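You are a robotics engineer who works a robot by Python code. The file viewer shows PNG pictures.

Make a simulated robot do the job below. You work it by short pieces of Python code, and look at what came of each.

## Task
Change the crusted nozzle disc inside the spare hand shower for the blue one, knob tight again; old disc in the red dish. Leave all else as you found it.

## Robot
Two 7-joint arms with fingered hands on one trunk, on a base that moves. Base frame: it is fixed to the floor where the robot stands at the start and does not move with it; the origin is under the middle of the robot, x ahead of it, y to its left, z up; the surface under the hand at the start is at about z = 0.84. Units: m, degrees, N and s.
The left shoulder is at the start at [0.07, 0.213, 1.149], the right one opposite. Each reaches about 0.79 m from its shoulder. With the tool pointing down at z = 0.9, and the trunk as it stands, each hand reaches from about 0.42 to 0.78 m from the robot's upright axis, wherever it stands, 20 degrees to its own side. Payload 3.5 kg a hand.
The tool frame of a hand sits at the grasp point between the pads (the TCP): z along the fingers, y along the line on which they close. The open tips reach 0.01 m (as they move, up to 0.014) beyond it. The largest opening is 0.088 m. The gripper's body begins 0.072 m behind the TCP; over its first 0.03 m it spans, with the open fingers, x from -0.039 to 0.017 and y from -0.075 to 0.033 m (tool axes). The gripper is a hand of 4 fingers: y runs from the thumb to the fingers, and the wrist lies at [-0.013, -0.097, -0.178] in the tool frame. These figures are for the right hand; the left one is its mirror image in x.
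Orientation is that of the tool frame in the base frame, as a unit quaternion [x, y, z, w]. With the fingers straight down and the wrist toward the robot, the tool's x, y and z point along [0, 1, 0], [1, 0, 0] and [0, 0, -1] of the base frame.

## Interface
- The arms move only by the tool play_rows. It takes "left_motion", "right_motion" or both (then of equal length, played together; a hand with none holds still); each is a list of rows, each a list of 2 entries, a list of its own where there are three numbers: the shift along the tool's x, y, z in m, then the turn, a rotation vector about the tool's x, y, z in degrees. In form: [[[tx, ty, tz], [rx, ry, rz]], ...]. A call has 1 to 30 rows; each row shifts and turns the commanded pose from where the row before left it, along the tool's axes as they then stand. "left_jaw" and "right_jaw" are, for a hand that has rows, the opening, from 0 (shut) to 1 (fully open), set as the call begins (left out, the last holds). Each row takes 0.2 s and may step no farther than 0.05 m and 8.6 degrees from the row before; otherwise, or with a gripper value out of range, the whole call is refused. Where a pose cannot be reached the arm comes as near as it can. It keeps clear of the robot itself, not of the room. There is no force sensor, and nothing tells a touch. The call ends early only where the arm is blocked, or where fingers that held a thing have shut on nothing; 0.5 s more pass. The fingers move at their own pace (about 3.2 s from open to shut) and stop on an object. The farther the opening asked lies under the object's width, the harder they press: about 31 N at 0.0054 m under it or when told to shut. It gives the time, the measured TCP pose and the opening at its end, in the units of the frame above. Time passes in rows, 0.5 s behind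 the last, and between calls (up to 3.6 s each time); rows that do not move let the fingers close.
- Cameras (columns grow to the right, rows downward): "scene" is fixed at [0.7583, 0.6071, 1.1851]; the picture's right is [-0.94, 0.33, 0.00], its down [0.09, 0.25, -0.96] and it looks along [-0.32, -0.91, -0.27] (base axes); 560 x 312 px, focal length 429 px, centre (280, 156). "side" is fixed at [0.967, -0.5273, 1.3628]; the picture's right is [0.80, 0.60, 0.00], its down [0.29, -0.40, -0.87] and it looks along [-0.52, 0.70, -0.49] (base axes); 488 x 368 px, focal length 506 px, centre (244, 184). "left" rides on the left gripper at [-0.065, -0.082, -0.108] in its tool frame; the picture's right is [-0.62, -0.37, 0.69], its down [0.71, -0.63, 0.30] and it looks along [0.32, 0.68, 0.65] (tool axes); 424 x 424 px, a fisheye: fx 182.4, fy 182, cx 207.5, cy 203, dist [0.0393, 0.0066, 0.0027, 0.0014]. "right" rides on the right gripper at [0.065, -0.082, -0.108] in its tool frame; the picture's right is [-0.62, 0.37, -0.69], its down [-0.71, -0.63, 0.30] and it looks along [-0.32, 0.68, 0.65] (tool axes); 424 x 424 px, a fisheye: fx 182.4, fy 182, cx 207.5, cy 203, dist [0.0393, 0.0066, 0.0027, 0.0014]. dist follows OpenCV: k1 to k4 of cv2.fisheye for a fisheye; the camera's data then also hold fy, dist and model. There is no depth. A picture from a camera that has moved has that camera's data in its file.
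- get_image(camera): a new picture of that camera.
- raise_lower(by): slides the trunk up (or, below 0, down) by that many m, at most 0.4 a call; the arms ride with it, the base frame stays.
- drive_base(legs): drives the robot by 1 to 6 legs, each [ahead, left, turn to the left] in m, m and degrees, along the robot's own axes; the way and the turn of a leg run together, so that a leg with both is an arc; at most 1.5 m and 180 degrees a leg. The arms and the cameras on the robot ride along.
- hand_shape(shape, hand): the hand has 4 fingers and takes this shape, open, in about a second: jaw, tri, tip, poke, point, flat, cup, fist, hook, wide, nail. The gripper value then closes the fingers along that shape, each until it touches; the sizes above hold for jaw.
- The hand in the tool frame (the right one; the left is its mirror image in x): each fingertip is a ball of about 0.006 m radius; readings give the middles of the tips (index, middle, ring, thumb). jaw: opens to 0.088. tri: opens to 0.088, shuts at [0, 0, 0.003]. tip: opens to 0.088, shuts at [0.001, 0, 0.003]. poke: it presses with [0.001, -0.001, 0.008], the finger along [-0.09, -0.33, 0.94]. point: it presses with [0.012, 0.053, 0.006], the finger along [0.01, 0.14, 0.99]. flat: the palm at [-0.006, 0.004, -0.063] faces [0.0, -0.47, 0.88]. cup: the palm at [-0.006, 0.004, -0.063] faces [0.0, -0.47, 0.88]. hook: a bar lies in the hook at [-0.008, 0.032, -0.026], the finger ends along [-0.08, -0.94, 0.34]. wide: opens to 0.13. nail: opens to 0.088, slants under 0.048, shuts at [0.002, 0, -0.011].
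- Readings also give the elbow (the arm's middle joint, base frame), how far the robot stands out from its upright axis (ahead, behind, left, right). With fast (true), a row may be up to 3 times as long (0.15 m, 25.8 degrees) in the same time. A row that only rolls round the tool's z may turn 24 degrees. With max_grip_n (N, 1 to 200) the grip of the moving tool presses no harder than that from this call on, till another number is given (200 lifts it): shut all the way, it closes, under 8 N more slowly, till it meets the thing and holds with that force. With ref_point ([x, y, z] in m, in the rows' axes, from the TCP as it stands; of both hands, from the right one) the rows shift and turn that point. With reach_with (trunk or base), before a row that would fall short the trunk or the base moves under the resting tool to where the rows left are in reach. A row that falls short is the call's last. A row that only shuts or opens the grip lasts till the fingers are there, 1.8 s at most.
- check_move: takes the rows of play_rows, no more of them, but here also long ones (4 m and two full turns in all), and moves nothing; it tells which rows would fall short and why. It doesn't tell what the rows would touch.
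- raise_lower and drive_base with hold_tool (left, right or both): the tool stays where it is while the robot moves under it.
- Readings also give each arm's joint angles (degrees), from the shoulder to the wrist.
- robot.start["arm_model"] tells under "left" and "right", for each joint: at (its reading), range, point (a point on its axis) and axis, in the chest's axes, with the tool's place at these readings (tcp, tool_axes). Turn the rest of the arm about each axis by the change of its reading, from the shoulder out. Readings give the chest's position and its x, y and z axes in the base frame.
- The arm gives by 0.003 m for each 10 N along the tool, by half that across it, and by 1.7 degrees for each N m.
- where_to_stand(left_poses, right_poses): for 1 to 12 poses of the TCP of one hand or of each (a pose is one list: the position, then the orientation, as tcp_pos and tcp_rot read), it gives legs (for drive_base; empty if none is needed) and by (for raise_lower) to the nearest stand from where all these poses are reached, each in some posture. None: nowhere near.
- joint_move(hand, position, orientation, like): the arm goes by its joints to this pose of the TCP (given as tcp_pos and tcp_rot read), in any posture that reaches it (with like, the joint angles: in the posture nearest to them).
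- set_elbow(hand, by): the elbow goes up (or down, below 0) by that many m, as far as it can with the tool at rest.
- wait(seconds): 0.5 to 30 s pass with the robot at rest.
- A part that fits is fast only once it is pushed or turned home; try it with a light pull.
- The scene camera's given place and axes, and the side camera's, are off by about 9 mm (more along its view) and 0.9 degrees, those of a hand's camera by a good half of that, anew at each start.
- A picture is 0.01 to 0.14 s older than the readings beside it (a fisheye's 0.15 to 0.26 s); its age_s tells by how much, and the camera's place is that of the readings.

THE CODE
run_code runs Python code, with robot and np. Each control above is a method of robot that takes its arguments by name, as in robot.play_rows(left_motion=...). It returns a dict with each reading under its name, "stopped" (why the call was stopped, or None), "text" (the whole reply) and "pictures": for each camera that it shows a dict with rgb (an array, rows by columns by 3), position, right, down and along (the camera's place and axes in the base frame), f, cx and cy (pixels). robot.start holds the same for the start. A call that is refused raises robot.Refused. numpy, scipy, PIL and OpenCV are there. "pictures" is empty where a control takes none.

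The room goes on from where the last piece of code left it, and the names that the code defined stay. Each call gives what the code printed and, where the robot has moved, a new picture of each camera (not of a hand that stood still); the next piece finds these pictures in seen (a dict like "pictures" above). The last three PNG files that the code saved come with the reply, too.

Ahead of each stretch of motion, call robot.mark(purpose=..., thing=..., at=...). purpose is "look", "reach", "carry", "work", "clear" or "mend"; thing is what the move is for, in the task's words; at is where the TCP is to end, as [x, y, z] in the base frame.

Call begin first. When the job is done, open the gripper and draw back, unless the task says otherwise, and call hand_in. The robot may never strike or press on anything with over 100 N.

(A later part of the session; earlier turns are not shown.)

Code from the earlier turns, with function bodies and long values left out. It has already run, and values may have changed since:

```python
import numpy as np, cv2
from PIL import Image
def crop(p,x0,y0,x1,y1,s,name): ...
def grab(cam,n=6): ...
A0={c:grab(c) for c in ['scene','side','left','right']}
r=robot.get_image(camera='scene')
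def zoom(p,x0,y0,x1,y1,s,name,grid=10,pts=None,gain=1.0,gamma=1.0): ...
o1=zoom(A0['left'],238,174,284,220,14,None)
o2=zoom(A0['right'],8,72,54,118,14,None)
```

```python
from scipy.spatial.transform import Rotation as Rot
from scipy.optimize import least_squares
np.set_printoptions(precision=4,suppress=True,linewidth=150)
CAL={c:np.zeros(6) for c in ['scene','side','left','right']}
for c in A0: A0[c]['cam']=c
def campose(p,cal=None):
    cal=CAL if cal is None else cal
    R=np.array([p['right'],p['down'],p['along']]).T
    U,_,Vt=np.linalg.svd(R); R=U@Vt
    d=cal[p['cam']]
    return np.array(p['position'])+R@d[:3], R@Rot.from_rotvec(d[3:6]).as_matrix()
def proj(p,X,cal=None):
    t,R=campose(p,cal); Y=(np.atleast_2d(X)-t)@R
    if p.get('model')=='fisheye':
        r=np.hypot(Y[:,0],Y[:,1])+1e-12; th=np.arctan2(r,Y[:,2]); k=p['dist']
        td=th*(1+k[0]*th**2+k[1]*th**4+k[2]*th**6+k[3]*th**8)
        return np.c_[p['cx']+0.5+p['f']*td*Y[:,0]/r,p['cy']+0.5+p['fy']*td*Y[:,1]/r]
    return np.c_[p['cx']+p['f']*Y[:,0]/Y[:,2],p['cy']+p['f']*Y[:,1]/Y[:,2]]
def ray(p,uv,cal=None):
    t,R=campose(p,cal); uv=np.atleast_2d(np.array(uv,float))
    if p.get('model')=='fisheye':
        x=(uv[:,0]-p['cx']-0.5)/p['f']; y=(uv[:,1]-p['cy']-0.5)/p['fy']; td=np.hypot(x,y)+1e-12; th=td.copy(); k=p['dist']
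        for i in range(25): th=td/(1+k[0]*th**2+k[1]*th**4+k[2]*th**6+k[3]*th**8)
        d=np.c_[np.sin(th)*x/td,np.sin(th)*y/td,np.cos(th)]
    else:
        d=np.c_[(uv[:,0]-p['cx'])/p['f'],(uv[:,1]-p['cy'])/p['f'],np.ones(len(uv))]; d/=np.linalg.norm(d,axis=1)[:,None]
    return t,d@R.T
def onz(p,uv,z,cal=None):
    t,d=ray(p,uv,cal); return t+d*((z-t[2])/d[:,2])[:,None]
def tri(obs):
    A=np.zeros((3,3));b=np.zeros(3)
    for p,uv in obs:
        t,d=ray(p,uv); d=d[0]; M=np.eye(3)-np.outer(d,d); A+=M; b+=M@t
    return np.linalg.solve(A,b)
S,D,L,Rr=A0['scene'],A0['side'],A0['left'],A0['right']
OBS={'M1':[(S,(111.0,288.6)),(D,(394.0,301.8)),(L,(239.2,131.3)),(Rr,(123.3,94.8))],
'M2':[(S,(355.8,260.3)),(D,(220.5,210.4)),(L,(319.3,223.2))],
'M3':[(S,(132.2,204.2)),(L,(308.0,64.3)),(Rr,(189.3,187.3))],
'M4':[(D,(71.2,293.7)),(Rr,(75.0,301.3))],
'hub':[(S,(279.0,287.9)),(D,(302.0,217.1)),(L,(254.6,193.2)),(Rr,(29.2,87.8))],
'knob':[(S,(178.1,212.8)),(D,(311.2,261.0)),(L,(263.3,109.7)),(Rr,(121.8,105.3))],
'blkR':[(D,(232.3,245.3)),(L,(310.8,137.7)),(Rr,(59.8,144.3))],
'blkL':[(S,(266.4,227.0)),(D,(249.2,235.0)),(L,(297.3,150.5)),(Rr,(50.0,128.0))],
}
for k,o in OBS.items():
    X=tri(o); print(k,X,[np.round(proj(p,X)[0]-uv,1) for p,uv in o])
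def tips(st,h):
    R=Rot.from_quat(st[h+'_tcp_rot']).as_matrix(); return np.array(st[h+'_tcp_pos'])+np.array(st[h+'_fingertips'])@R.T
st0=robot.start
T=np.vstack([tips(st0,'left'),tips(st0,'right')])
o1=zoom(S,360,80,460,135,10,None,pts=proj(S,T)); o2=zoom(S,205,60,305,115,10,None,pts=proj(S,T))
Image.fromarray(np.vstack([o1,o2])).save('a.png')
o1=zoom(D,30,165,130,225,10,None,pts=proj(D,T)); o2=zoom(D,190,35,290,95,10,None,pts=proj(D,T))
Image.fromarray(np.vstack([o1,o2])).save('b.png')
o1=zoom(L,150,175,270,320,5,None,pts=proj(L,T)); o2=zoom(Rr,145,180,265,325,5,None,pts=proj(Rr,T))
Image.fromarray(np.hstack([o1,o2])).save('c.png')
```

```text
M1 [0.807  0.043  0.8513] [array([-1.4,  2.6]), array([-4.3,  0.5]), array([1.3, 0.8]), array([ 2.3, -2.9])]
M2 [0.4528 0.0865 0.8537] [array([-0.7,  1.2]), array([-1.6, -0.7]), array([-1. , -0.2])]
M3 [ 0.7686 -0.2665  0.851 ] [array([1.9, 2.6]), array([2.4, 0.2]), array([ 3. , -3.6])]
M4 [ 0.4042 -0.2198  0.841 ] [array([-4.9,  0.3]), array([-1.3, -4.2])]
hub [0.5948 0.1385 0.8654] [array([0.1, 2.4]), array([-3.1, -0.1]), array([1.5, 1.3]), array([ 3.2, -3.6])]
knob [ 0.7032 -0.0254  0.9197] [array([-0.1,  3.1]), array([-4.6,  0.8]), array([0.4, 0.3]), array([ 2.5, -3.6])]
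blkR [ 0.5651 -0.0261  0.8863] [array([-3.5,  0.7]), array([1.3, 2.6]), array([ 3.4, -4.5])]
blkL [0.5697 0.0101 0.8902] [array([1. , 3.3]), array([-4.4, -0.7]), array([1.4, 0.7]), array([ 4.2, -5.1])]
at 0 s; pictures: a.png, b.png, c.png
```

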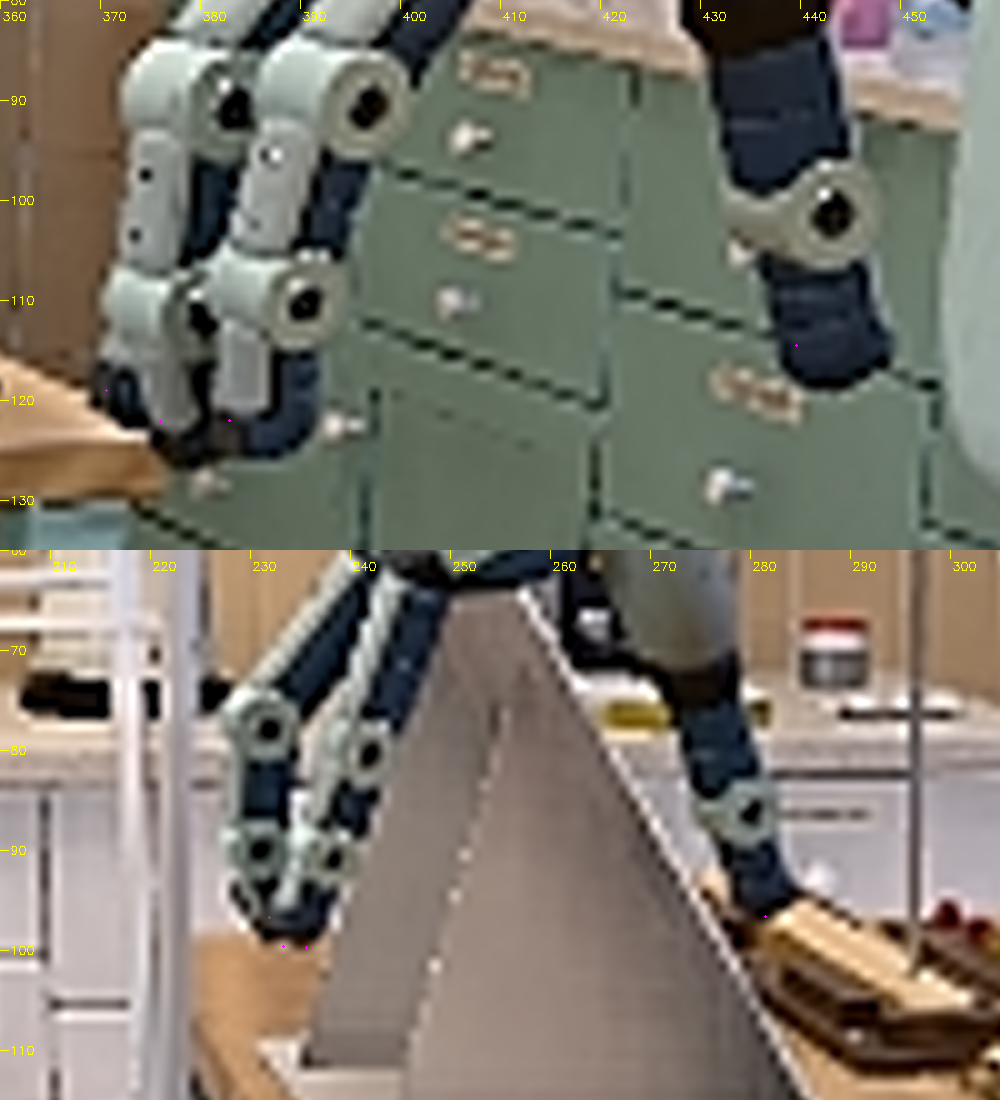

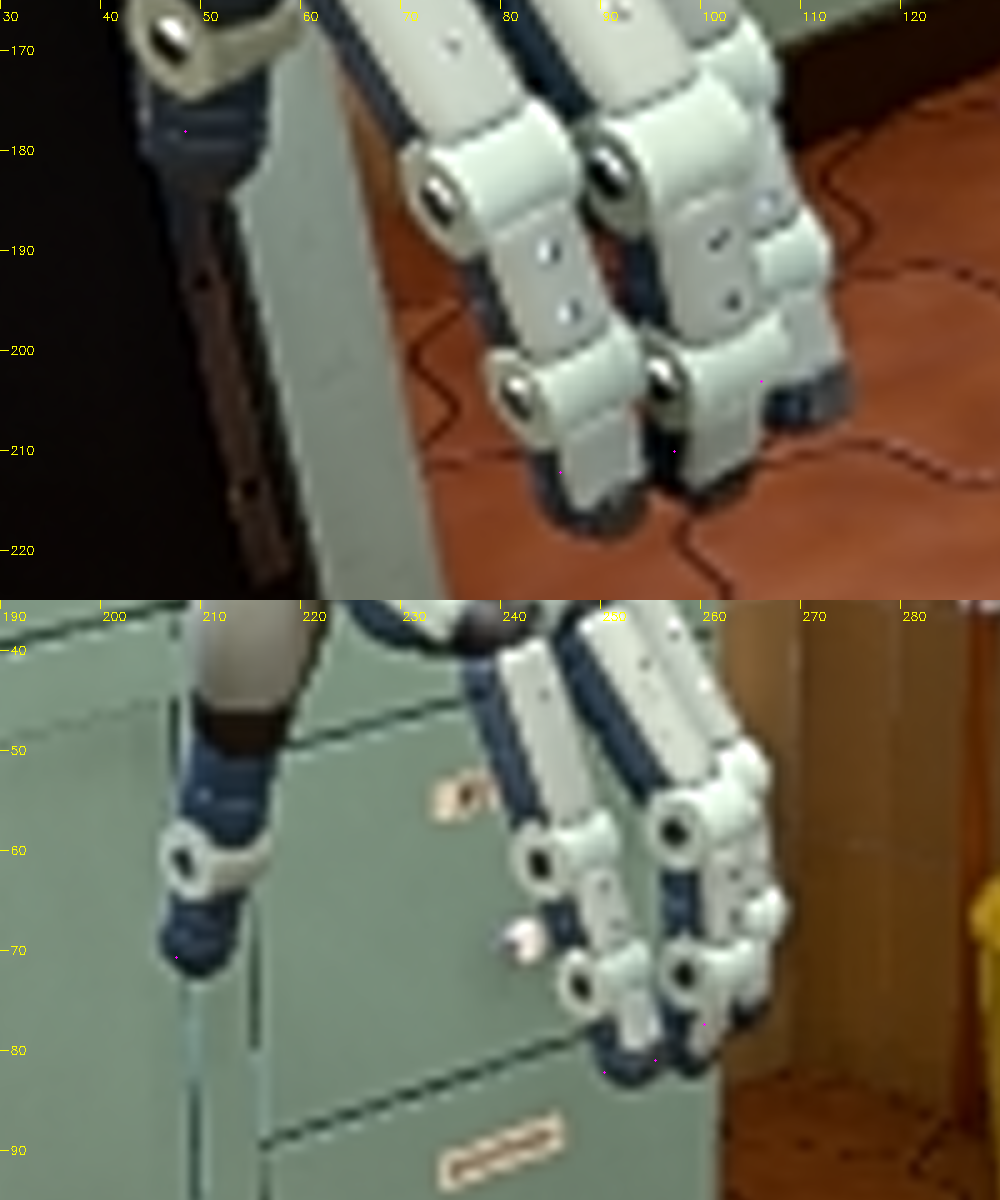

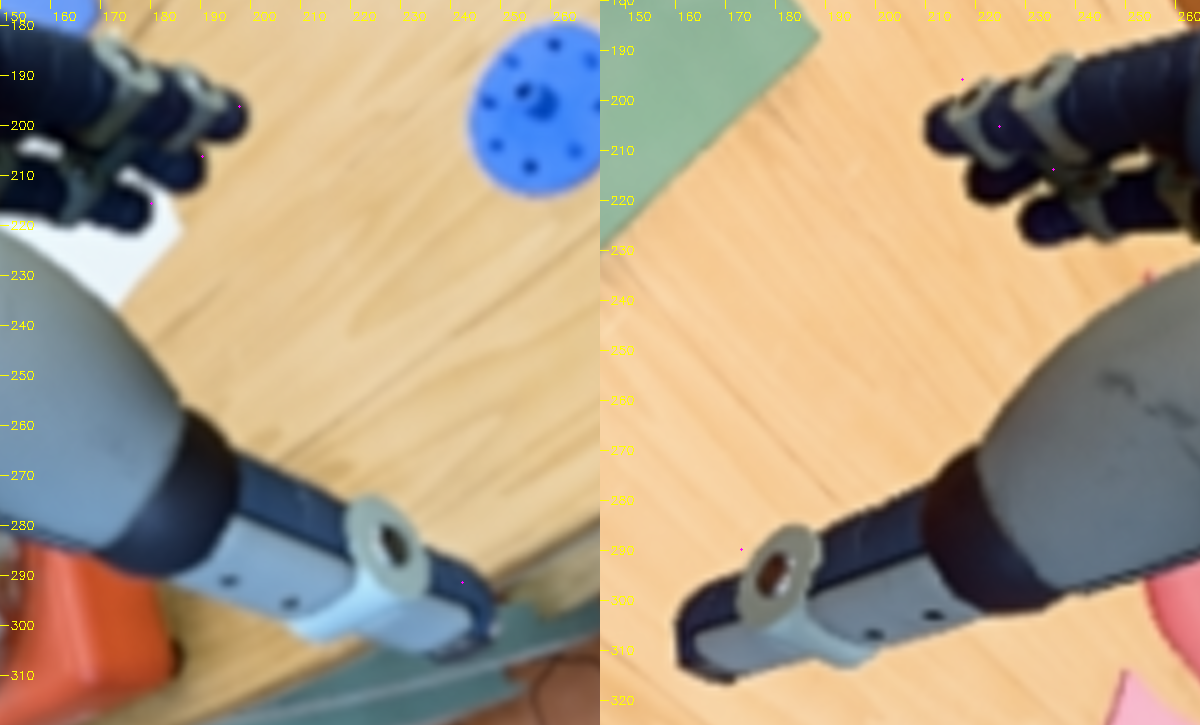

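```python
NOM=np.array([[0.005,0.049,0.002],[-0.0088,0.05,0.0032],[-0.023,0.0497,0],[0,-0.0505,0.001]])
def pose(st,h): return np.array(st[h+'_tcp_pos']),Rot.from_quat(st[h+'_tcp_rot']).as_matrix()
def tw(st,h,loc):
    t,R=pose(st,h); return t+np.array(loc)@R.T
TL=tw(st0,'left',NOM*[-1,1,1]); TR=tw(st0,'right',NOM)
KN=[(S,TL[3],(443.0,114.3),1),(S,TL[2],(386.5,121.5),1),(S,TL[1],(378.5,122.5),1),(S,TL[0],(373.5,118.5),1),(S,TR[3],(281,94),1),(S,TR[0],(235.3,96.3),1),
(D,TR[2],(89,213.5),1),(D,TR[1],(100,210.5),1),(D,TR[0],(109.5,203),1),(D,TR[3],(50.5,179),1.3),(D,TL[3],(209.7,69.5),1),(D,TL[0],(252.8,80.3),1),(D,TL[1],(258.8,79.3),1),(D,TL[2],(263.7,74.3),1),
(L,TL[0],(195,198.7),1),(L,TL[1],(186.7,209.3),1),(L,TL[2],(175.8,217.3),1),(L,TL[3],(240,298),2),
(Rr,TR[0],(214.6,206.2),1),(Rr,TR[1],(222.8,216),1),(Rr,TR[2],(233.3,224.5),1),(Rr,TR[3],(169.5,306.5),2)]
CN=['scene','side','left','right']
PRI={'scene':[.005,.005,.008,.009,.009,.009],'side':[.005,.005,.008,.009,.009,.009],'left':[.003,.003,.005,.006,.006,.006],'right':[.003,.003,.005,.006,.006,.006]}
def bundle(verbose=True):
    names=list(OBS); X0=np.concatenate([CAL[c] for c in CN]+[tri(OBS[k]) for k in names])
    def f(x):
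        cal={c:x[6*i:6*i+6] for i,c in enumerate(CN)}; Pn=dict(zip(names,x[24:].reshape(-1,3))); r=[]
        for c in CN: r+=list(cal[c]/PRI[c])
        for k in names:
            for p,uv in OBS[k]: r+=list((proj(p,Pn[k],cal)[0]-uv)/0.45)
        for p,X,uv,s in KN: r+=list((proj(p,X,cal)[0]-uv)/s)
        z=np.array([Pn[k][2] for k in ['M1','M2','M3','M4']]); r+=list((z-z.mean())/0.0003)
        return np.array(r)
    s=least_squares(f,X0,x_scale=0.01,loss='soft_l1',f_scale=2)
    for i,c in enumerate(CN): CAL[c]=s.x[6*i:6*i+6]
    Pn=dict(zip(names,s.x[24:].reshape(-1,3)))
    sd=np.sqrt(np.diag(np.linalg.inv(s.jac.T@s.jac)))[24:].reshape(-1,3)
    if verbose:
        print(CAL)
        for i,k in enumerate(names): print(k,Pn[k],sd[i],[tuple(np.round(proj(p,Pn[k])[0]-uv,1).tolist()) for p,uv in OBS[k]])
        print([(p['cam'],np.round(proj(p,X)[0]-uv,1).tolist()) for p,X,uv,s in KN])
    return Pn
PN=bundle()
```

```text
{'scene': array([-0.0066, -0.0053,  0.005 , -0.012 ,  0.008 , -0.0046]), 'side': array([-0.0037,  0.001 ,  0.0084, -0.0003, -0.0031,  0.0072]), 'left': array([ 0.0018, -0.0026,  0.0029, -0.0024,  0.0077,  0.0022]), 'right': array([ 0.0018, -0.009 ,  0.0067,  0.0081,  0.0063, -0.003 ])}
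M1 [0.8046 0.0404 0.852 ] [0.0013 0.0013 0.001 ] [(-0.0, -0.2), (0.2, -0.0), (0.2, 0.2), (-0.3, 0.3)]
M2 [0.4508 0.083  0.852 ] [0.0009 0.0009 0.001 ] [(-0.1, -0.1), (-0.1, 0.2), (-0.1, 0.3)]
M3 [ 0.7693 -0.2629  0.8519] [0.0016 0.0017 0.0011] [(0.2, -0.0), (0.1, 0.2), (0.4, -0.3)]
M4 [ 0.4147 -0.222   0.8519] [0.0013 0.0009 0.001 ] [(0.1, -0.1), (0.1, 0.1)]
hub [0.5953 0.1344 0.8662] [0.0009 0.0011 0.001 ] [(-0.3, -0.1), (0.3, -0.1), (0.6, 0.3), (-0.3, -0.1)]
knob [ 0.7024 -0.0272  0.921 ] [0.001  0.001  0.0009] [(0.1, 0.1), (-0.2, 0.2), (-1.0, -0.7), (-0.4, 0.1)]
blkR [ 0.5662 -0.0293  0.8903] [0.0008 0.0009 0.001 ] [(-0.1, -0.1), (-0.0, 0.2), (0.2, 0.0)]
blkL [0.5708 0.0076 0.8909] [0.0008 0.0009 0.001 ] [(0.1, 1.0), (-0.5, -0.4), (0.2, -0.3), (0.5, -0.4)]
[('scene', [-0.3, -0.5]), ('scene', [-0.4, -0.3]), ('scene', [0.6, -0.9]), ('scene', [0.2, -0.0]), ('scene', [0.2, -0.3]), ('scene', [-0.2, 0.3]), ('side', [0.0, 0.0]), ('side', [0.3, -0.2]), ('side', [-0.0, 0.6]), ('side', [0.1, -0.1]), ('side', [0.3, -0.4]), ('side', [0.7, 0.2]), ('side', [-0.1, -0.1]), ('side', [-0.4, 1.0]), ('left', [-0.5, 0.1]), ('left', [0.2, -0.8]), ('left', [0.8, 0.3]), ('left', [-1.0, -1.4]), ('right', [0.2, -0.0]), ('right', [-0.2, -0.2]), ('right', [-0.2, 0.3]), ('right', [-1.0, 0.4])]
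at 0 s; pictures: none, as the robot has not moved
```

```python
def circ(c,r,z,n=90):
    a=np.linspace(0,2*np.pi,n,endpoint=False); return np.c_[c[0]+r*np.cos(a),c[1]+r*np.sin(a),np.full(n,z)]
def fitcirc(obs,x0,fixz=None,fixc=None):
    def f(x):
        r=[]
        z=x[3] if fixz is None else fixz
        c=x[:2] if fixc is None else np.array(fixc)
        for p,uv in obs:
            Q=onz(p,uv,z); v=Q[:,:2]-c; v/=np.linalg.norm(v,axis=1)[:,None]
            C=np.c_[c+v*x[2],np.full(len(v),z)]; C2=C+np.c_[-v[:,1],v[:,0],0*v[:,0]]*1e-4
            a=proj(p,C); t=proj(p,C2)-a; t/=np.linalg.norm(t,axis=1)[:,None]; e=np.array(uv)-a
            r+=list(e[:,0]*t[:,1]-e[:,1]*t[:,0])
        return np.array(r)
    s=least_squares(f,x0,x_scale=0.01); return s.x,np.std(s.fun)
def Z(x0,y0,s,l): return np.array(l,float)/s+[x0,y0]
sS=lambda l:Z(135,200,12,l); sD=lambda l:Z(262,245,12,l)
print('plate gap',fitcirc([(S,sS([(185,425),(215,360),(300,300),(350,280),(750,258),(820,285),(870,350),(850,415),(775,475),(680,512),(370,533),(270,505),(215,470)])),(D,sD([(208,380),(235,285),(320,215),(410,183),(780,210),(870,275),(940,370),(955,450),(925,540),(840,610),(740,648),(450,640),(330,580),(245,490)]))],[.7,-.027,.045,.89]))
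print('cradle bottom',fitcirc([(S,sS([(120,730),(200,797),(330,840),(480,853),(650,833),(800,775),(930,680)])),(D,sD([(115,720),(200,840),(380,940),(600,975),(800,940),(950,845),(1015,750)]))],[.7,-.027,.055,.852]))
print('knob top edge',fitcirc([(S,sS([(388,170),(420,122),(640,130),(650,160),(610,193),(520,208),(430,200)])),(D,sD([(450,195),(480,135),(700,140),(733,205),(690,258),(600,278),(500,255)]))],[.7,-.027,.018,.92]))
print('knob bottom edge',fitcirc([(S,sS([(400,285),(450,307),(520,310),(600,295),(650,265)])),(D,sD([(460,320),(520,362),(590,376),(660,365),(715,330)]))],[.7,-.027,.018,.905]))
bS=lambda l:Z(243,272,14,l); bD=lambda l:Z(266,207-40,14,l); bL=lambda l:Z(238,174,14,l); bR=lambda l:Z(8-46,72,14,l)
print('blue',fitcirc([(S,bS([(60,420),(100,320),(200,240),(330,188),(560,168),(740,205),(880,285),(950,410)])),(D,bD([(165,840),(200,760),(300,690),(400,662),(560,662),(700,700),(800,780),(835,860),(790,955),(650,1025),(520,1038),(350,1010),(220,935)])),(L,bL([(80,350),(125,210),(230,108),(350,72),(480,135),(535,270),(490,425),(400,520),(280,563),(140,495)])),(Rr,bR([(940,138),(1080,165),(1180,235),(1215,330),(1170,440),(1060,515),(920,542),(780,515)]))],[.595,.134,.043,.846]))
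print('blue hub top',fitcirc([(S,bS([(423,228),(585,225),(503,278),(503,178),(450,265),(560,263)])),(D,bD([(442,700),(567,705),(503,742)])),(Rr,bR([(893,222),(995,222),(942,268)]))],[.595,.134,.008,.866]))
print('blue hub hole',fitcirc([(S,bS([(460,224),(549,224),(503,250),(503,196)])),(D,bD([(472,700),(540,703),(505,719),(505,685)]))],[.595,.134,.004,.866]))
print('blue hub base',fitcirc([(S,bS([(425,415),(460,443),(505,450),(550,442),(583,415)])),(D,bD([(440,838),(465,858),(500,865),(535,858),(558,840)])),(Rr,bR([(888,325),(940,360),(990,328)]))],[.595,.134,.008,.846]))
for nm,p,l in [('L',L,bL([(320,139),(422,186),(449,311),(378,438),(252,482),(157,420),(135,302),(201,187)])),('D',D,bD([(315,725),(262,822),(351,914),(530,950),(689,905),(733,808),(638,715)])),('S',S,bS([(243,282),(194,422),(661,222),(805,337),(778,482)]))]:
    Q=onz(p,l,0.850); c=np.array([.5953,.1344]); v=Q[:,:2]-c
    print(nm,np.hypot(*v.T),np.degrees(np.arctan2(v[:,1],v[:,0]))%45)
Q=onz(D,sD([(373,290),(319,407),(415,528),(610,590),(787,518),(831,397)]),0.888); v=Q[:,:2]-[.7024,-.0272]; print(np.hypot(*v.T),np.degrees(np.arctan2(v[:,1],v[:,0]))%45)
for nm,p,l in [('R',Rr,Z(0,80,5,[(428,512),(640,785),(388,1037),(130,722)])),('D',D,Z(60,195,4,[(562,347),(360,214),(100,362),(298,525)]))]:
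    print(nm,onz(p,l,0.869))
```

```text
plate gap (array([ 0.7024, -0.0259,  0.0437,  0.8899]), np.float64(0.33053309875023557))
cradle bottom (array([ 0.7023, -0.0272,  0.055 ,  0.8536]), np.float64(0.3322176674816476))
knob top edge (array([ 0.7023, -0.0264,  0.0163,  0.9211]), np.float64(0.3042025689675661))
knob bottom edge (array([ 0.7022, -0.0261,  0.0165,  0.9073]), np.float64(0.07015396893021154))
blue (array([0.5954, 0.1345, 0.0424, 0.8451]), np.float64(0.3625809837853587))
blue hub top (array([0.595 , 0.1337, 0.0078, 0.865 ]), np.float64(0.25394730613034894))
blue hub hole (array([0.5949, 0.1344, 0.0042, 0.8658]), np.float64(0.07729932590523059))
blue hub base (array([0.5951, 0.134 , 0.0077, 0.8464]), np.float64(0.23369394533154048))
L [0.0297 0.0295 0.0296 0.0302 0.0301 0.0297 0.031  0.0308] [39.2042 39.0991 38.385  38.2553 38.0169 37.6519 38.3574 40.0159]
D [0.0293 0.0309 0.0315 0.0313 0.0304 0.0292 0.0286] [41.1598 42.2864 39.4815 37.0755 35.3302 35.2867 38.2188]
S [0.0286 0.0296 0.0294 0.0298 0.0308] [40.665  41.6629 37.4371 36.1279 36.8293]
[0.0318 0.0296 0.0277 0.0297 0.0288 0.0311] [33.7632 32.4524 35.0023 38.3848 43.4663 42.7162]
R [[ 0.5671 -0.1043  0.869 ]
 [ 0.5534 -0.2232  0.869 ]
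 [ 0.4349 -0.21    0.869 ]
 [ 0.449  -0.0927  0.869 ]]
D [[ 0.5653 -0.1046  0.869 ]
 [ 0.447  -0.0911  0.869 ]
 [ 0.4349 -0.2096  0.869 ]
 [ 0.553  -0.2226  0.869 ]]
at 0 s; pictures: none, as the robot has not moved
```

```python
R0=np.array([[0,1,0],[1,0,0],[0,0,-1.]]).T
def Ry(yaw): return Rot.from_euler('z',yaw,degrees=True).as_matrix()@R0
def relrows(t,R,ps):
    rows=[]
    for t2,R2 in ps:
        rows.append([(R.T@(np.array(t2)-t)).tolist(),Rot.from_matrix(R.T@R2).as_rotvec(degrees=True).tolist()]); t,R=np.array(t2),R2
    return rows
H=np.array([0.7023,-0.0265])
tl,Rl=pose(st0,'left')
for dx,dy in [(0,0),(0.1,-0.05),(0.12,-0.12)]:
    for sg in (1,-1):
        tgt=np.array([H[0]-dx,H[1]-dy,0.917])
        ps=[(tgt,Ry(-20))]+[(tgt,Ry(-20+sg*10*i)) for i in range(1,18)]
        r=robot.check_move(left_motion=relrows(tl,Rl,ps)); print(dx,dy,sg,r['text'][:420]); print()
print(r.keys())
zoom(L,130,130,424,424,4,'a.png',grid=20)
zoom(D,0,0,300,330,3.5,'b.png',grid=20,gamma=0.7)
zoom(S,320,0,560,312,4,'c.png',grid=20,gamma=0.7)
print('table edge',onz(D,[(0,322),(90,277),(230,200),(330,145)],0.843))
```

```text
0 0 1 left hand would fall short: row 4, 5, 6, 7, 8, 9, 10, 11, 12, 13, 14, 15, 16, 17, 18 (row 4: joint 2 at its end (1 is at the shoulder); short by 0.002 m and 10.0 degrees; no clear posture reaches the last pose from here; it does with the base 0.212 m ahead and -0.212 to the left; with reach_with the robot looks for a place from which the rows are in reach)
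left fingertips at the last pose, as now bent (base frame): [

0 0 -1 left hand would fall short: row 4, 5, 6, 7, 8, 9, 10, 11, 12, 13, 14, 15, 16, 17, 18 (row 4: the arm is stretched; short by 0.003 m and 6.0 degrees; no clear posture reaches the last pose from here; it does with the base 0.3 m ahead and 0.0 to the left; with reach_with the robot looks for a place from which the rows are in reach)
left fingertips at the last pose, as now bent (base frame): [[0.653, -0.013, 0.915], [0.

0.1 -0.05 1 left hand would fall short: row 9, 10, 11, 12, 13, 14, 15, 16, 17, 18 (row 9: joint 2, 5 at its end (1 is at the shoulder); short by 0.002 m and 10.0 degrees; no clear posture reaches the last pose from here; it does with the base 0.141 m ahead and -0.141 to the left; with reach_with the robot looks for a place from which the rows are in reach)
left fingertips at the last pose, as now bent (base frame): [[0.56, 0.052

0.1 -0.05 -1 left hand would fall short: row 11, 12, 13, 14, 15, 16, 17, 18 (row 11: the arm is stretched; short by 0.002 m and 5.0 degrees; no clear posture reaches the last pose from here; it does with the base 0.2 m ahead and 0.0 to the left; with reach_with the robot looks for a place from which the rows are in reach)
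left fingertips at the last pose, as now bent (base frame): [[0.553, 0.037, 0.915], [0.549, 0.023, 0.914], [0

0.12 -0.12 1 left hand would fall short: row 11, 12, 13, 14, 15, 16, 17, 18 (row 11: joint 2 at its end (1 is at the shoulder); short by 0.001 m and 8.0 degrees; no clear posture reaches the last pose from here; it does with the base 0.1 m ahead and 0.0 to the left; it does with the tool turned by [-15.0, -26.0, 0.0] degrees about the base axes; with reach_with the robot looks for a place from which the rows are in reach)
left fi

0.12 -0.12 -1 left hand would fall short: row 13, 14, 15, 16, 17, 18 (row 13: the arm is stretched; short by 0.001 m and 5.0 degrees; no clear posture reaches the last pose from here; it does with the base 0.1 m ahead and 0.0 to the left; it does with the tool turned by [-5.0, -30.0, 0.0] degrees about the base axes; with reach_with the robot looks for a place from which the rows are in reach)
left fingertips at the last pose, as 

dict_keys(['stopped', 'text', 'left hand would fall short', 'left fingertips at the last pose, as now bent (base frame)', 'pictures'])
table edge [[ 0.3729 -0.3121  0.843 ]
 [ 0.3971 -0.1755  0.843 ]
 [ 0.4327  0.1348  0.843 ]
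 [ 0.4715  0.472   0.843 ]]
at 0 s; pictures: scene, side, a.png, b.png, c.png
```

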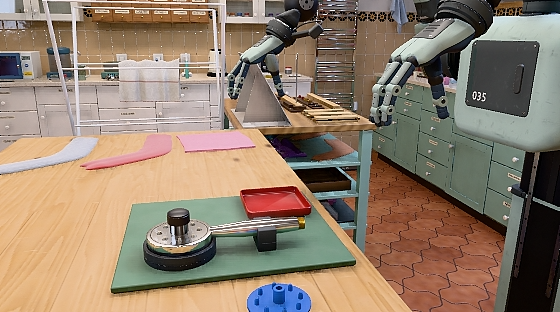

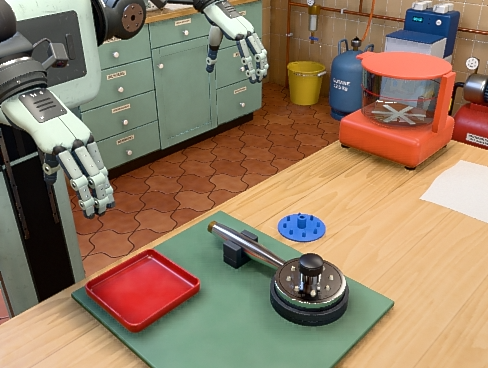

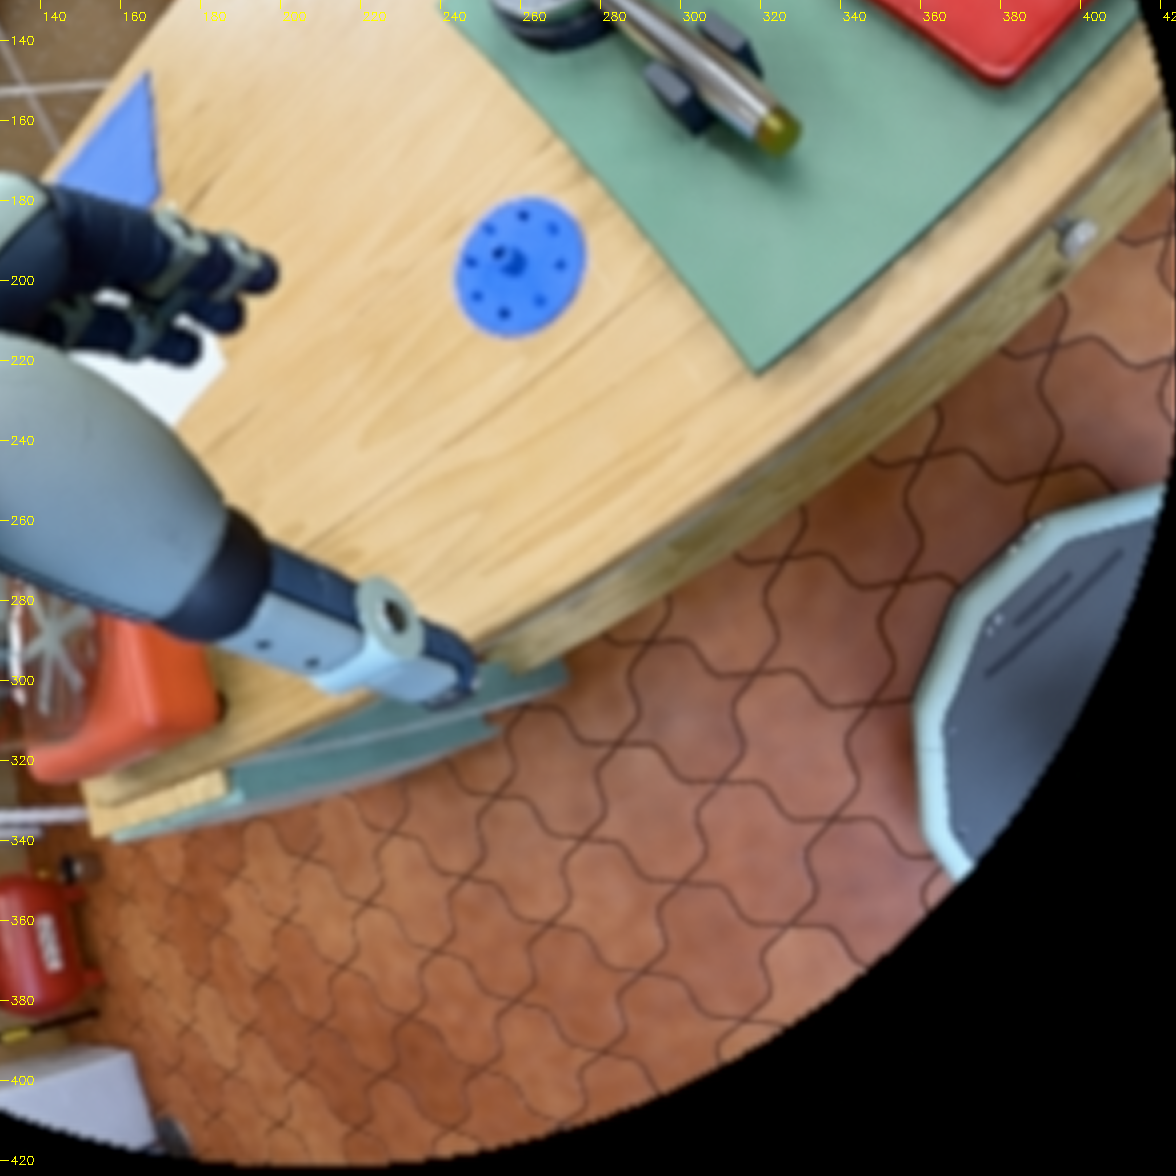

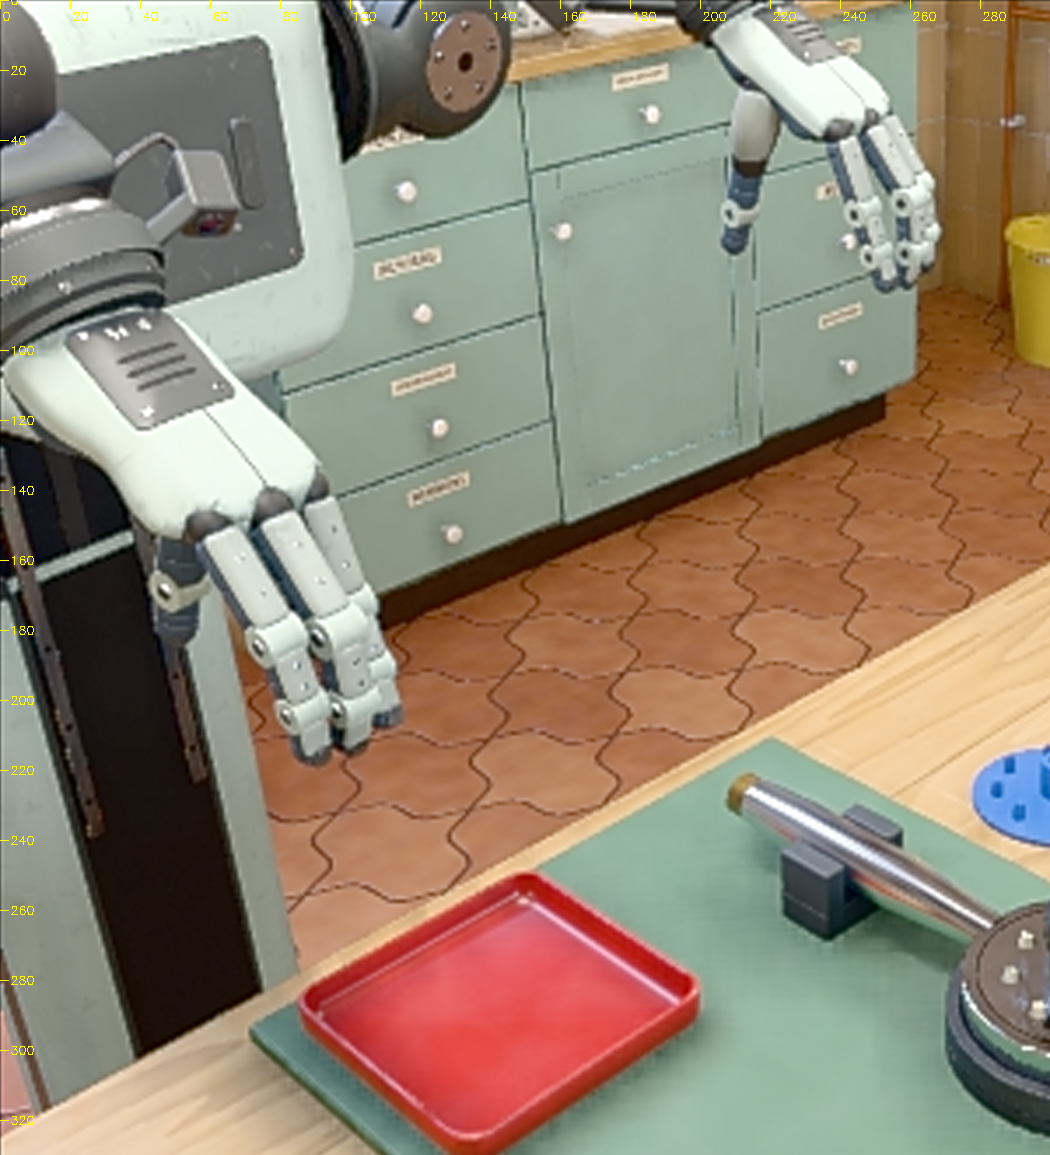

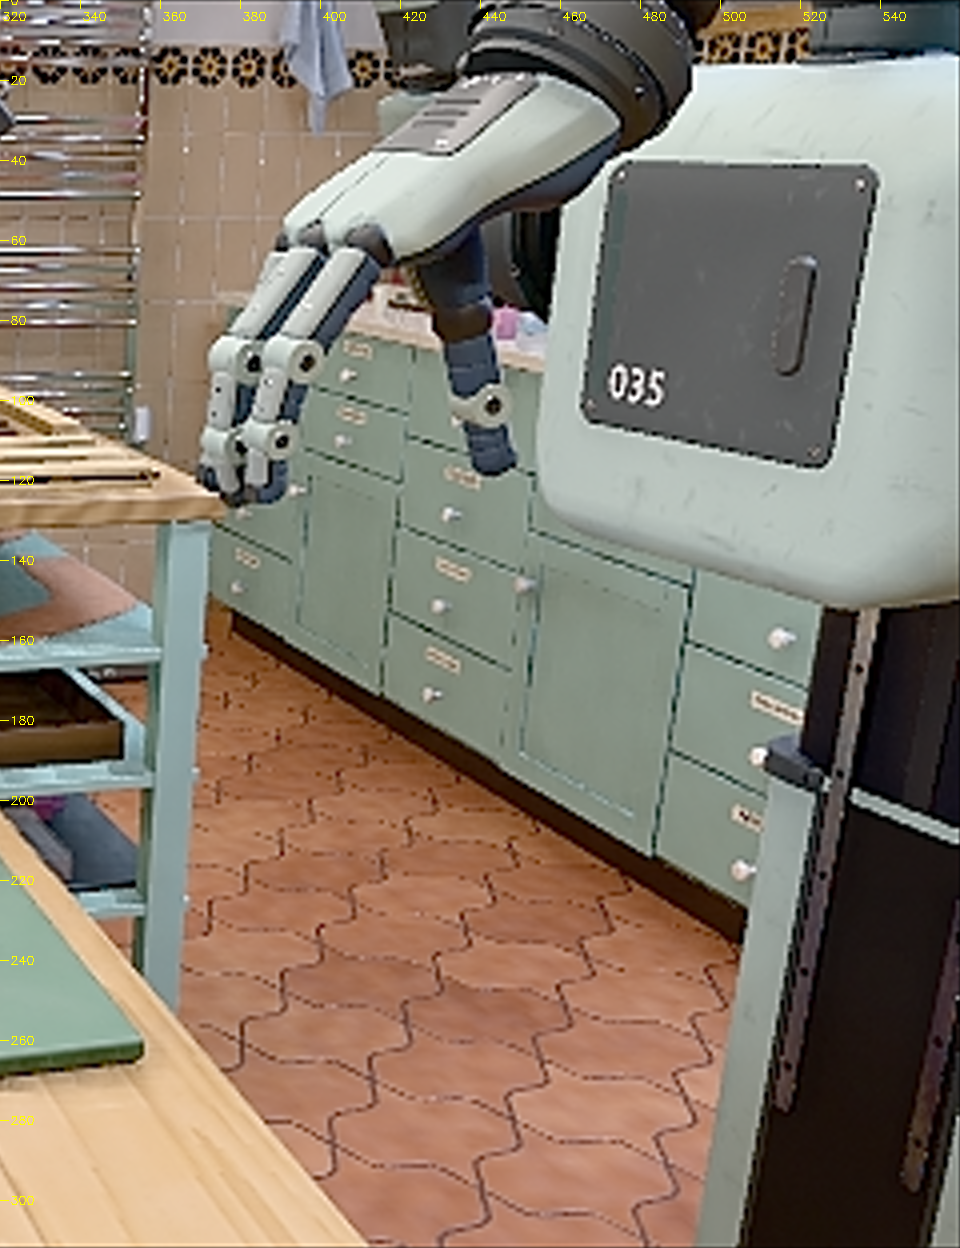

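```python
tr,Rq=pose(st0,'right')
for dx,dy in [(0.12,-0.05),(0.12,-0.08)]:
    o=np.array([dx,dy,0])
    for sg in (1,-1):
        tgt=np.array([H[0],H[1],0.912])-o
        ps=[(tgt,Ry(-20))]+[(tgt,Ry(-20+sg*5*i)) for i in range(1,28)]
        r=robot.check_move(left_motion=relrows(tl,Rl,ps)); t=r['text']; i=t.find('(row'); print(dx,dy,sg,t[i:i+100])
    for yaw in (0,20,35):
        pts=[(0.62,-0.2,1.05),(.702,-.026,.98),(.702,-.026,.895),(.702,-.026,.96),(.69,-.17,.96),(.69,-.17,.86),(.69,-.17,.96),(.502,-.158,.95),(.502,-.158,.87),(.502,-.158,.96),(.595,.134,.96),(.595,.134,.86)]
        ps=[(np.array(p)-o,Ry(yaw)) for p in pts]
        lp=[(np.array([0.48,0.40,1.05]),Ry(0))]*len(ps)
        r=robot.check_move(right_motion=relrows(tr,Rq,ps),left_motion=relrows(tl,Rl,lp)); print('  ',yaw,r['text'][:250].replace('\n',' | '))
```

```text
0.12 -0.05 1 (row 17: joint 2, 5 at its end (1 is at the shoulder); short by 0.0 m and 8.0 degrees; no clear post
0.12 -0.05 -1 (row 24: the arm is stretched; short by 0.003 m and 7.0 degrees; no clear posture reaches the last p
   0 right hand would fall short: row 8, 10, 11, 12 (row 8: joint 4 at its end (1 is at the shoulder); short by 0.005 m and 0.0 degrees; no clear posture reaches the last pose from here; it does with the base 0.1 m ahead and 0.0 to the left; it does with 
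   20 right hand would fall short: row 8, 10 (row 8: joint 4 at its end (1 is at the shoulder); short by 0.005 m and 0.0 degrees; the last pose is in reach with the trunk moved by 0.05 m; with reach_with the robot looks for a place from which the rows are 
   35 every row is in reach | left fingertips at the last pose, as now bent (base frame): [[0.527, 0.395, 1.048], [0.528, 0.409, 1.047], [0.528, 0.423, 1.05], [0.428, 0.4, 1.048]] | right fingertips at the last pose, as now bent (base frame): [[0.512, 0.216, 0
0.12 -0.08 1 (row 18: the arm would meet the robot's body; short by 0.001 m and 5.0 degrees; no clear posture rea
0.12 -0.08 -1 (row 24: the arm is stretched; short by 0.001 m and 4.0 degrees; no clear posture reaches the last p
   0 right hand would fall short: row 11, 12 (row 11: the arm would meet the robot's body; short by 0.087 m and 0.0 degrees; no clear posture reaches the last pose from here; it does with the base 0.071 m ahead and 0.071 to the left; it does with the tool
   20 right hand would fall short: row 11 (row 11: the arm would meet the robot's body; short by 0.011 m and 0.0 degrees; no clear posture reaches the last pose from here; it does with the base 0.071 m ahead and 0.071 to the left; it does with the tool tur
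   35 every row is in reach | left fingertips at the last pose, as now bent (base frame): [[0.527, 0.395, 1.048], [0.528, 0.409, 1.047], [0.528, 0.423, 1.05], [0.428, 0.4, 1.048]] | right fingertips at the last pose, as now bent (base frame): [[0.512, 0.246, 0
at 0 s; pictures: scene, side
```

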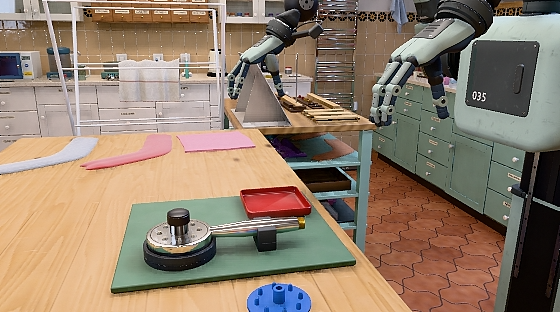

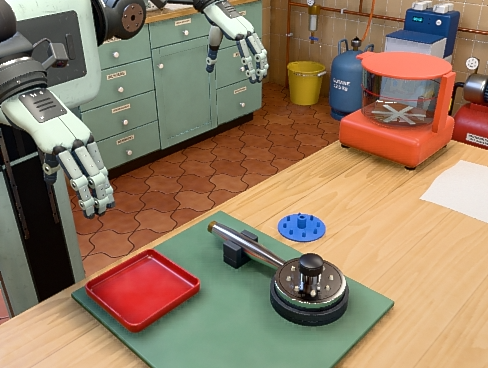

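```python
def show(r,hs=('left','right')):
    print('t',r['t'],'stopped',r['stopped'],'base',r.get('robot x, y, heading'),'chest',r.get('chest position'))
    for h in hs:
        t,R=pose(r,h); d=Rot.from_matrix(R@R0.T).as_euler('ZYX',degrees=True)
        print(h,t,'ypr',np.round(d,2),'gap',r[h+'_finger_gap'],'q',r[h+'_joint angles']); print('   tips',r[h+'_fingertips'])
robot.mark(purpose='reach',thing='knob of the hand shower',at=[0.702,-0.026,0.917])
r=robot.drive_base(legs=[[0.12,-0.05,0]]); show(r)
r=robot.hand_shape(shape='tri',hand='left'); show(r); ST=r
print(r['text'])
```

```text
t 2.0 stopped None base [0.1227, -0.0495, -0.3] chest [0.1255, -0.0499, 1.1488]
left [0.5511 0.1045 1.0884] ypr [0.   0.08 0.08] gap 0.0878 q [169.6, 24.3, 36.1, 132.4, 41.9, -9.4, 3.3]
   tips [[-0.0052, 0.0492, 0.0017], [0.0087, 0.0499, 0.0031], [0.0234, 0.0498, 0.0004], [-0.0001, -0.0504, 0.0012]]
right [ 0.6307 -0.2894  1.0676] ypr [ 0.08  0.08 -0.08] gap 0.0874 q [164.8, 2.2, -7.1, 117.6, -4.3, -10.2, -5.3]
   tips [[0.005, 0.0485, 0.0018], [-0.0087, 0.05, 0.0035], [-0.0227, 0.0494, -0.0008], [0.0004, -0.051, 0.0007]]
t 2.9 stopped None base [0.1226, -0.0495, -0.3] chest [0.1251, -0.0496, 1.1488]
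left [0.5511 0.1048 1.0884] ypr [0.   0.08 0.08] gap 0.0862 q [169.5, 24.3, 36.1, 132.3, 41.9, -9.4, 3.3]
   tips [[-0.0069, 0.0494, 0.0021], [0.007, 0.0505, 0.0032], [0.0215, -0.0065, -0.0422], [-0.0001, -0.0504, 0.0012]]
right [ 0.6307 -0.2891  1.0677] ypr [ 0.08  0.08 -0.08] gap 0.0874 q [164.7, 2.2, -7.1, 117.5, -4.3, -10.2, -5.3]
   tips [[0.005, 0.0485, 0.0018], [-0.0087, 0.05, 0.0035], [-0.0227, 0.0494, -0.0008], [0.0004, -0.051, 0.0007]]
t: 2.9
left_tcp_pos: [0.5511, 0.1048, 1.0884]
left_tcp_rot: [0.707, 0.707, 0.0, -0.001]
left_finger_gap: 0.0862
left_shape: tri
left_fingertips: [[-0.0069, 0.0494, 0.0021], [0.007, 0.0505, 0.0032], [0.0215, -0.0065, -0.0422], [-0.0001, -0.0504, 0.0012]]
left_joint angles: [169.5, 24.3, 36.1, 132.3, 41.9, -9.4, 3.3]
left_elbow: [0.2665, 0.2676, 1.4159]
right_tcp_pos: [0.6307, -0.2891, 1.0677]
right_tcp_rot: [0.707, 0.708, -0.001, 0.0]
right_finger_gap: 0.0874
right_shape: jaw
right_fingertips: [[0.005, 0.0485, 0.0018], [-0.0087, 0.05, 0.0035], [-0.0227, 0.0494, -0.0008], [0.0004, -0.051, 0.0007]]
right_joint angles: [164.7, 2.2, -7.1, 117.5, -4.3, -10.2, -5.3]
right_elbow: [0.2969, -0.2794, 1.4248]
trunk travel left (down, up): [-0.712, 0.128]
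robot x, y, heading: [0.1226, -0.0495, -0.3]
stands out: [0.572, 0.265, 0.391, 0.292]
chest position: [0.1251, -0.0496, 1.1488]
chest axes: [[1.0, 0.0, -0.0022], [0.0, 1.0, -0.0001], [0.0022, 0.0001, 1.0]]
at 3 s; pictures: scene, right, left, side
```

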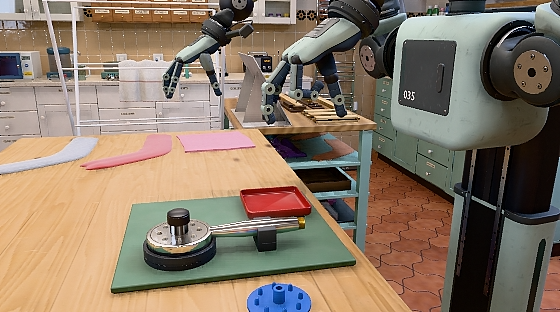

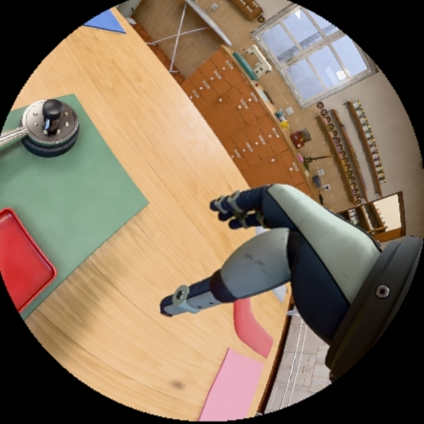

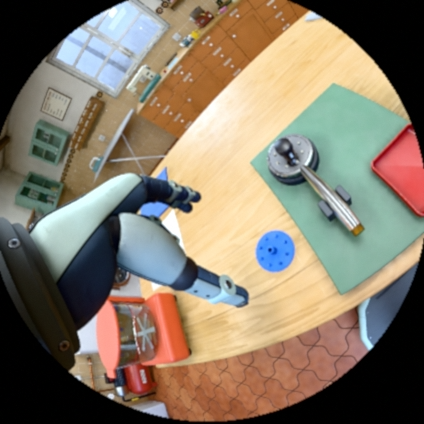

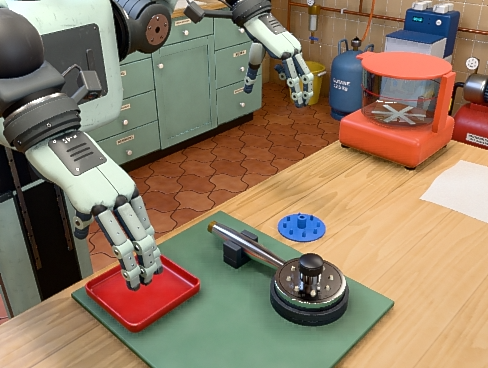

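```python
def grab(cam,n=4):
    acc=None
    for i in range(n):
        p=robot.get_image(camera=cam)['pictures'][cam]
        a=np.asarray(p['rgb']).astype(np.float32); acc=a if acc is None else acc+a
    q=dict(p); q['rgb']=acc/n; q['cam']=cam
    return q
def graball(cs=CN): return {c:grab(c) for c in cs}
A1=graball(); st1=ST
def view(p,X,half,size=600,pts=None,gamma=0.85,grid=10):
    u,v=proj(p,X)[0]; x0=int(round(u-half)); y0=int(round(v-half))
    o=zoom(p,x0,y0,x0+2*half,y0+2*half,size/(2*half),None,pts=None if pts is None else proj(p,pts),gamma=gamma,grid=grid)
    o=cv2.resize(o,(size,size)) if o.shape[0]!=size or o.shape[1]!=size else o
    cv2.putText(o,'%s x0=%d y0=%d s=%.2f'%(p['cam'],x0,y0,size/(2*half)),(40,size-8),0,0.5,(0,255,255),1)
    return o
def sheet(ims,name,cols=2):
    while len(ims)%cols: ims=ims+[ims[0]*0]
    Image.fromarray(np.vstack([np.hstack(ims[i:i+cols]) for i in range(0,len(ims),cols)])).save(name)
B=np.array([.5952,.1343])
MOD=np.vstack([circ(H,.0437,.890,40),circ(H,.0165,.921,24),circ(H,.055,.8525,40),circ(B,.0425,.845,40),circ(B,.004,.866,8)]+[PN[k][None] for k in ['M1','M2','M3','M4']])
sheet([view(A1['left'],[*H,.89],50,pts=MOD),view(A1['right'],[*H,.89],50,pts=MOD),view(A1['left'],[.53,.11,.85],60,pts=MOD),view(A1['right'],PN['M3'],30,pts=MOD)],'a.png')
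T=np.vstack([tips(st1,'left'),tips(st1,'right')])
sheet([view(A1['scene'],st1['left_tcp_pos'],50,pts=T),view(A1['scene'],st1['right_tcp_pos'],40,pts=T),view(A1['side'],st1['left_tcp_pos'],40,pts=T),view(A1['side'],st1['right_tcp_pos'],60,pts=T)],'b.png')
```

```text
at 3 s; pictures: a.png, b.png
```

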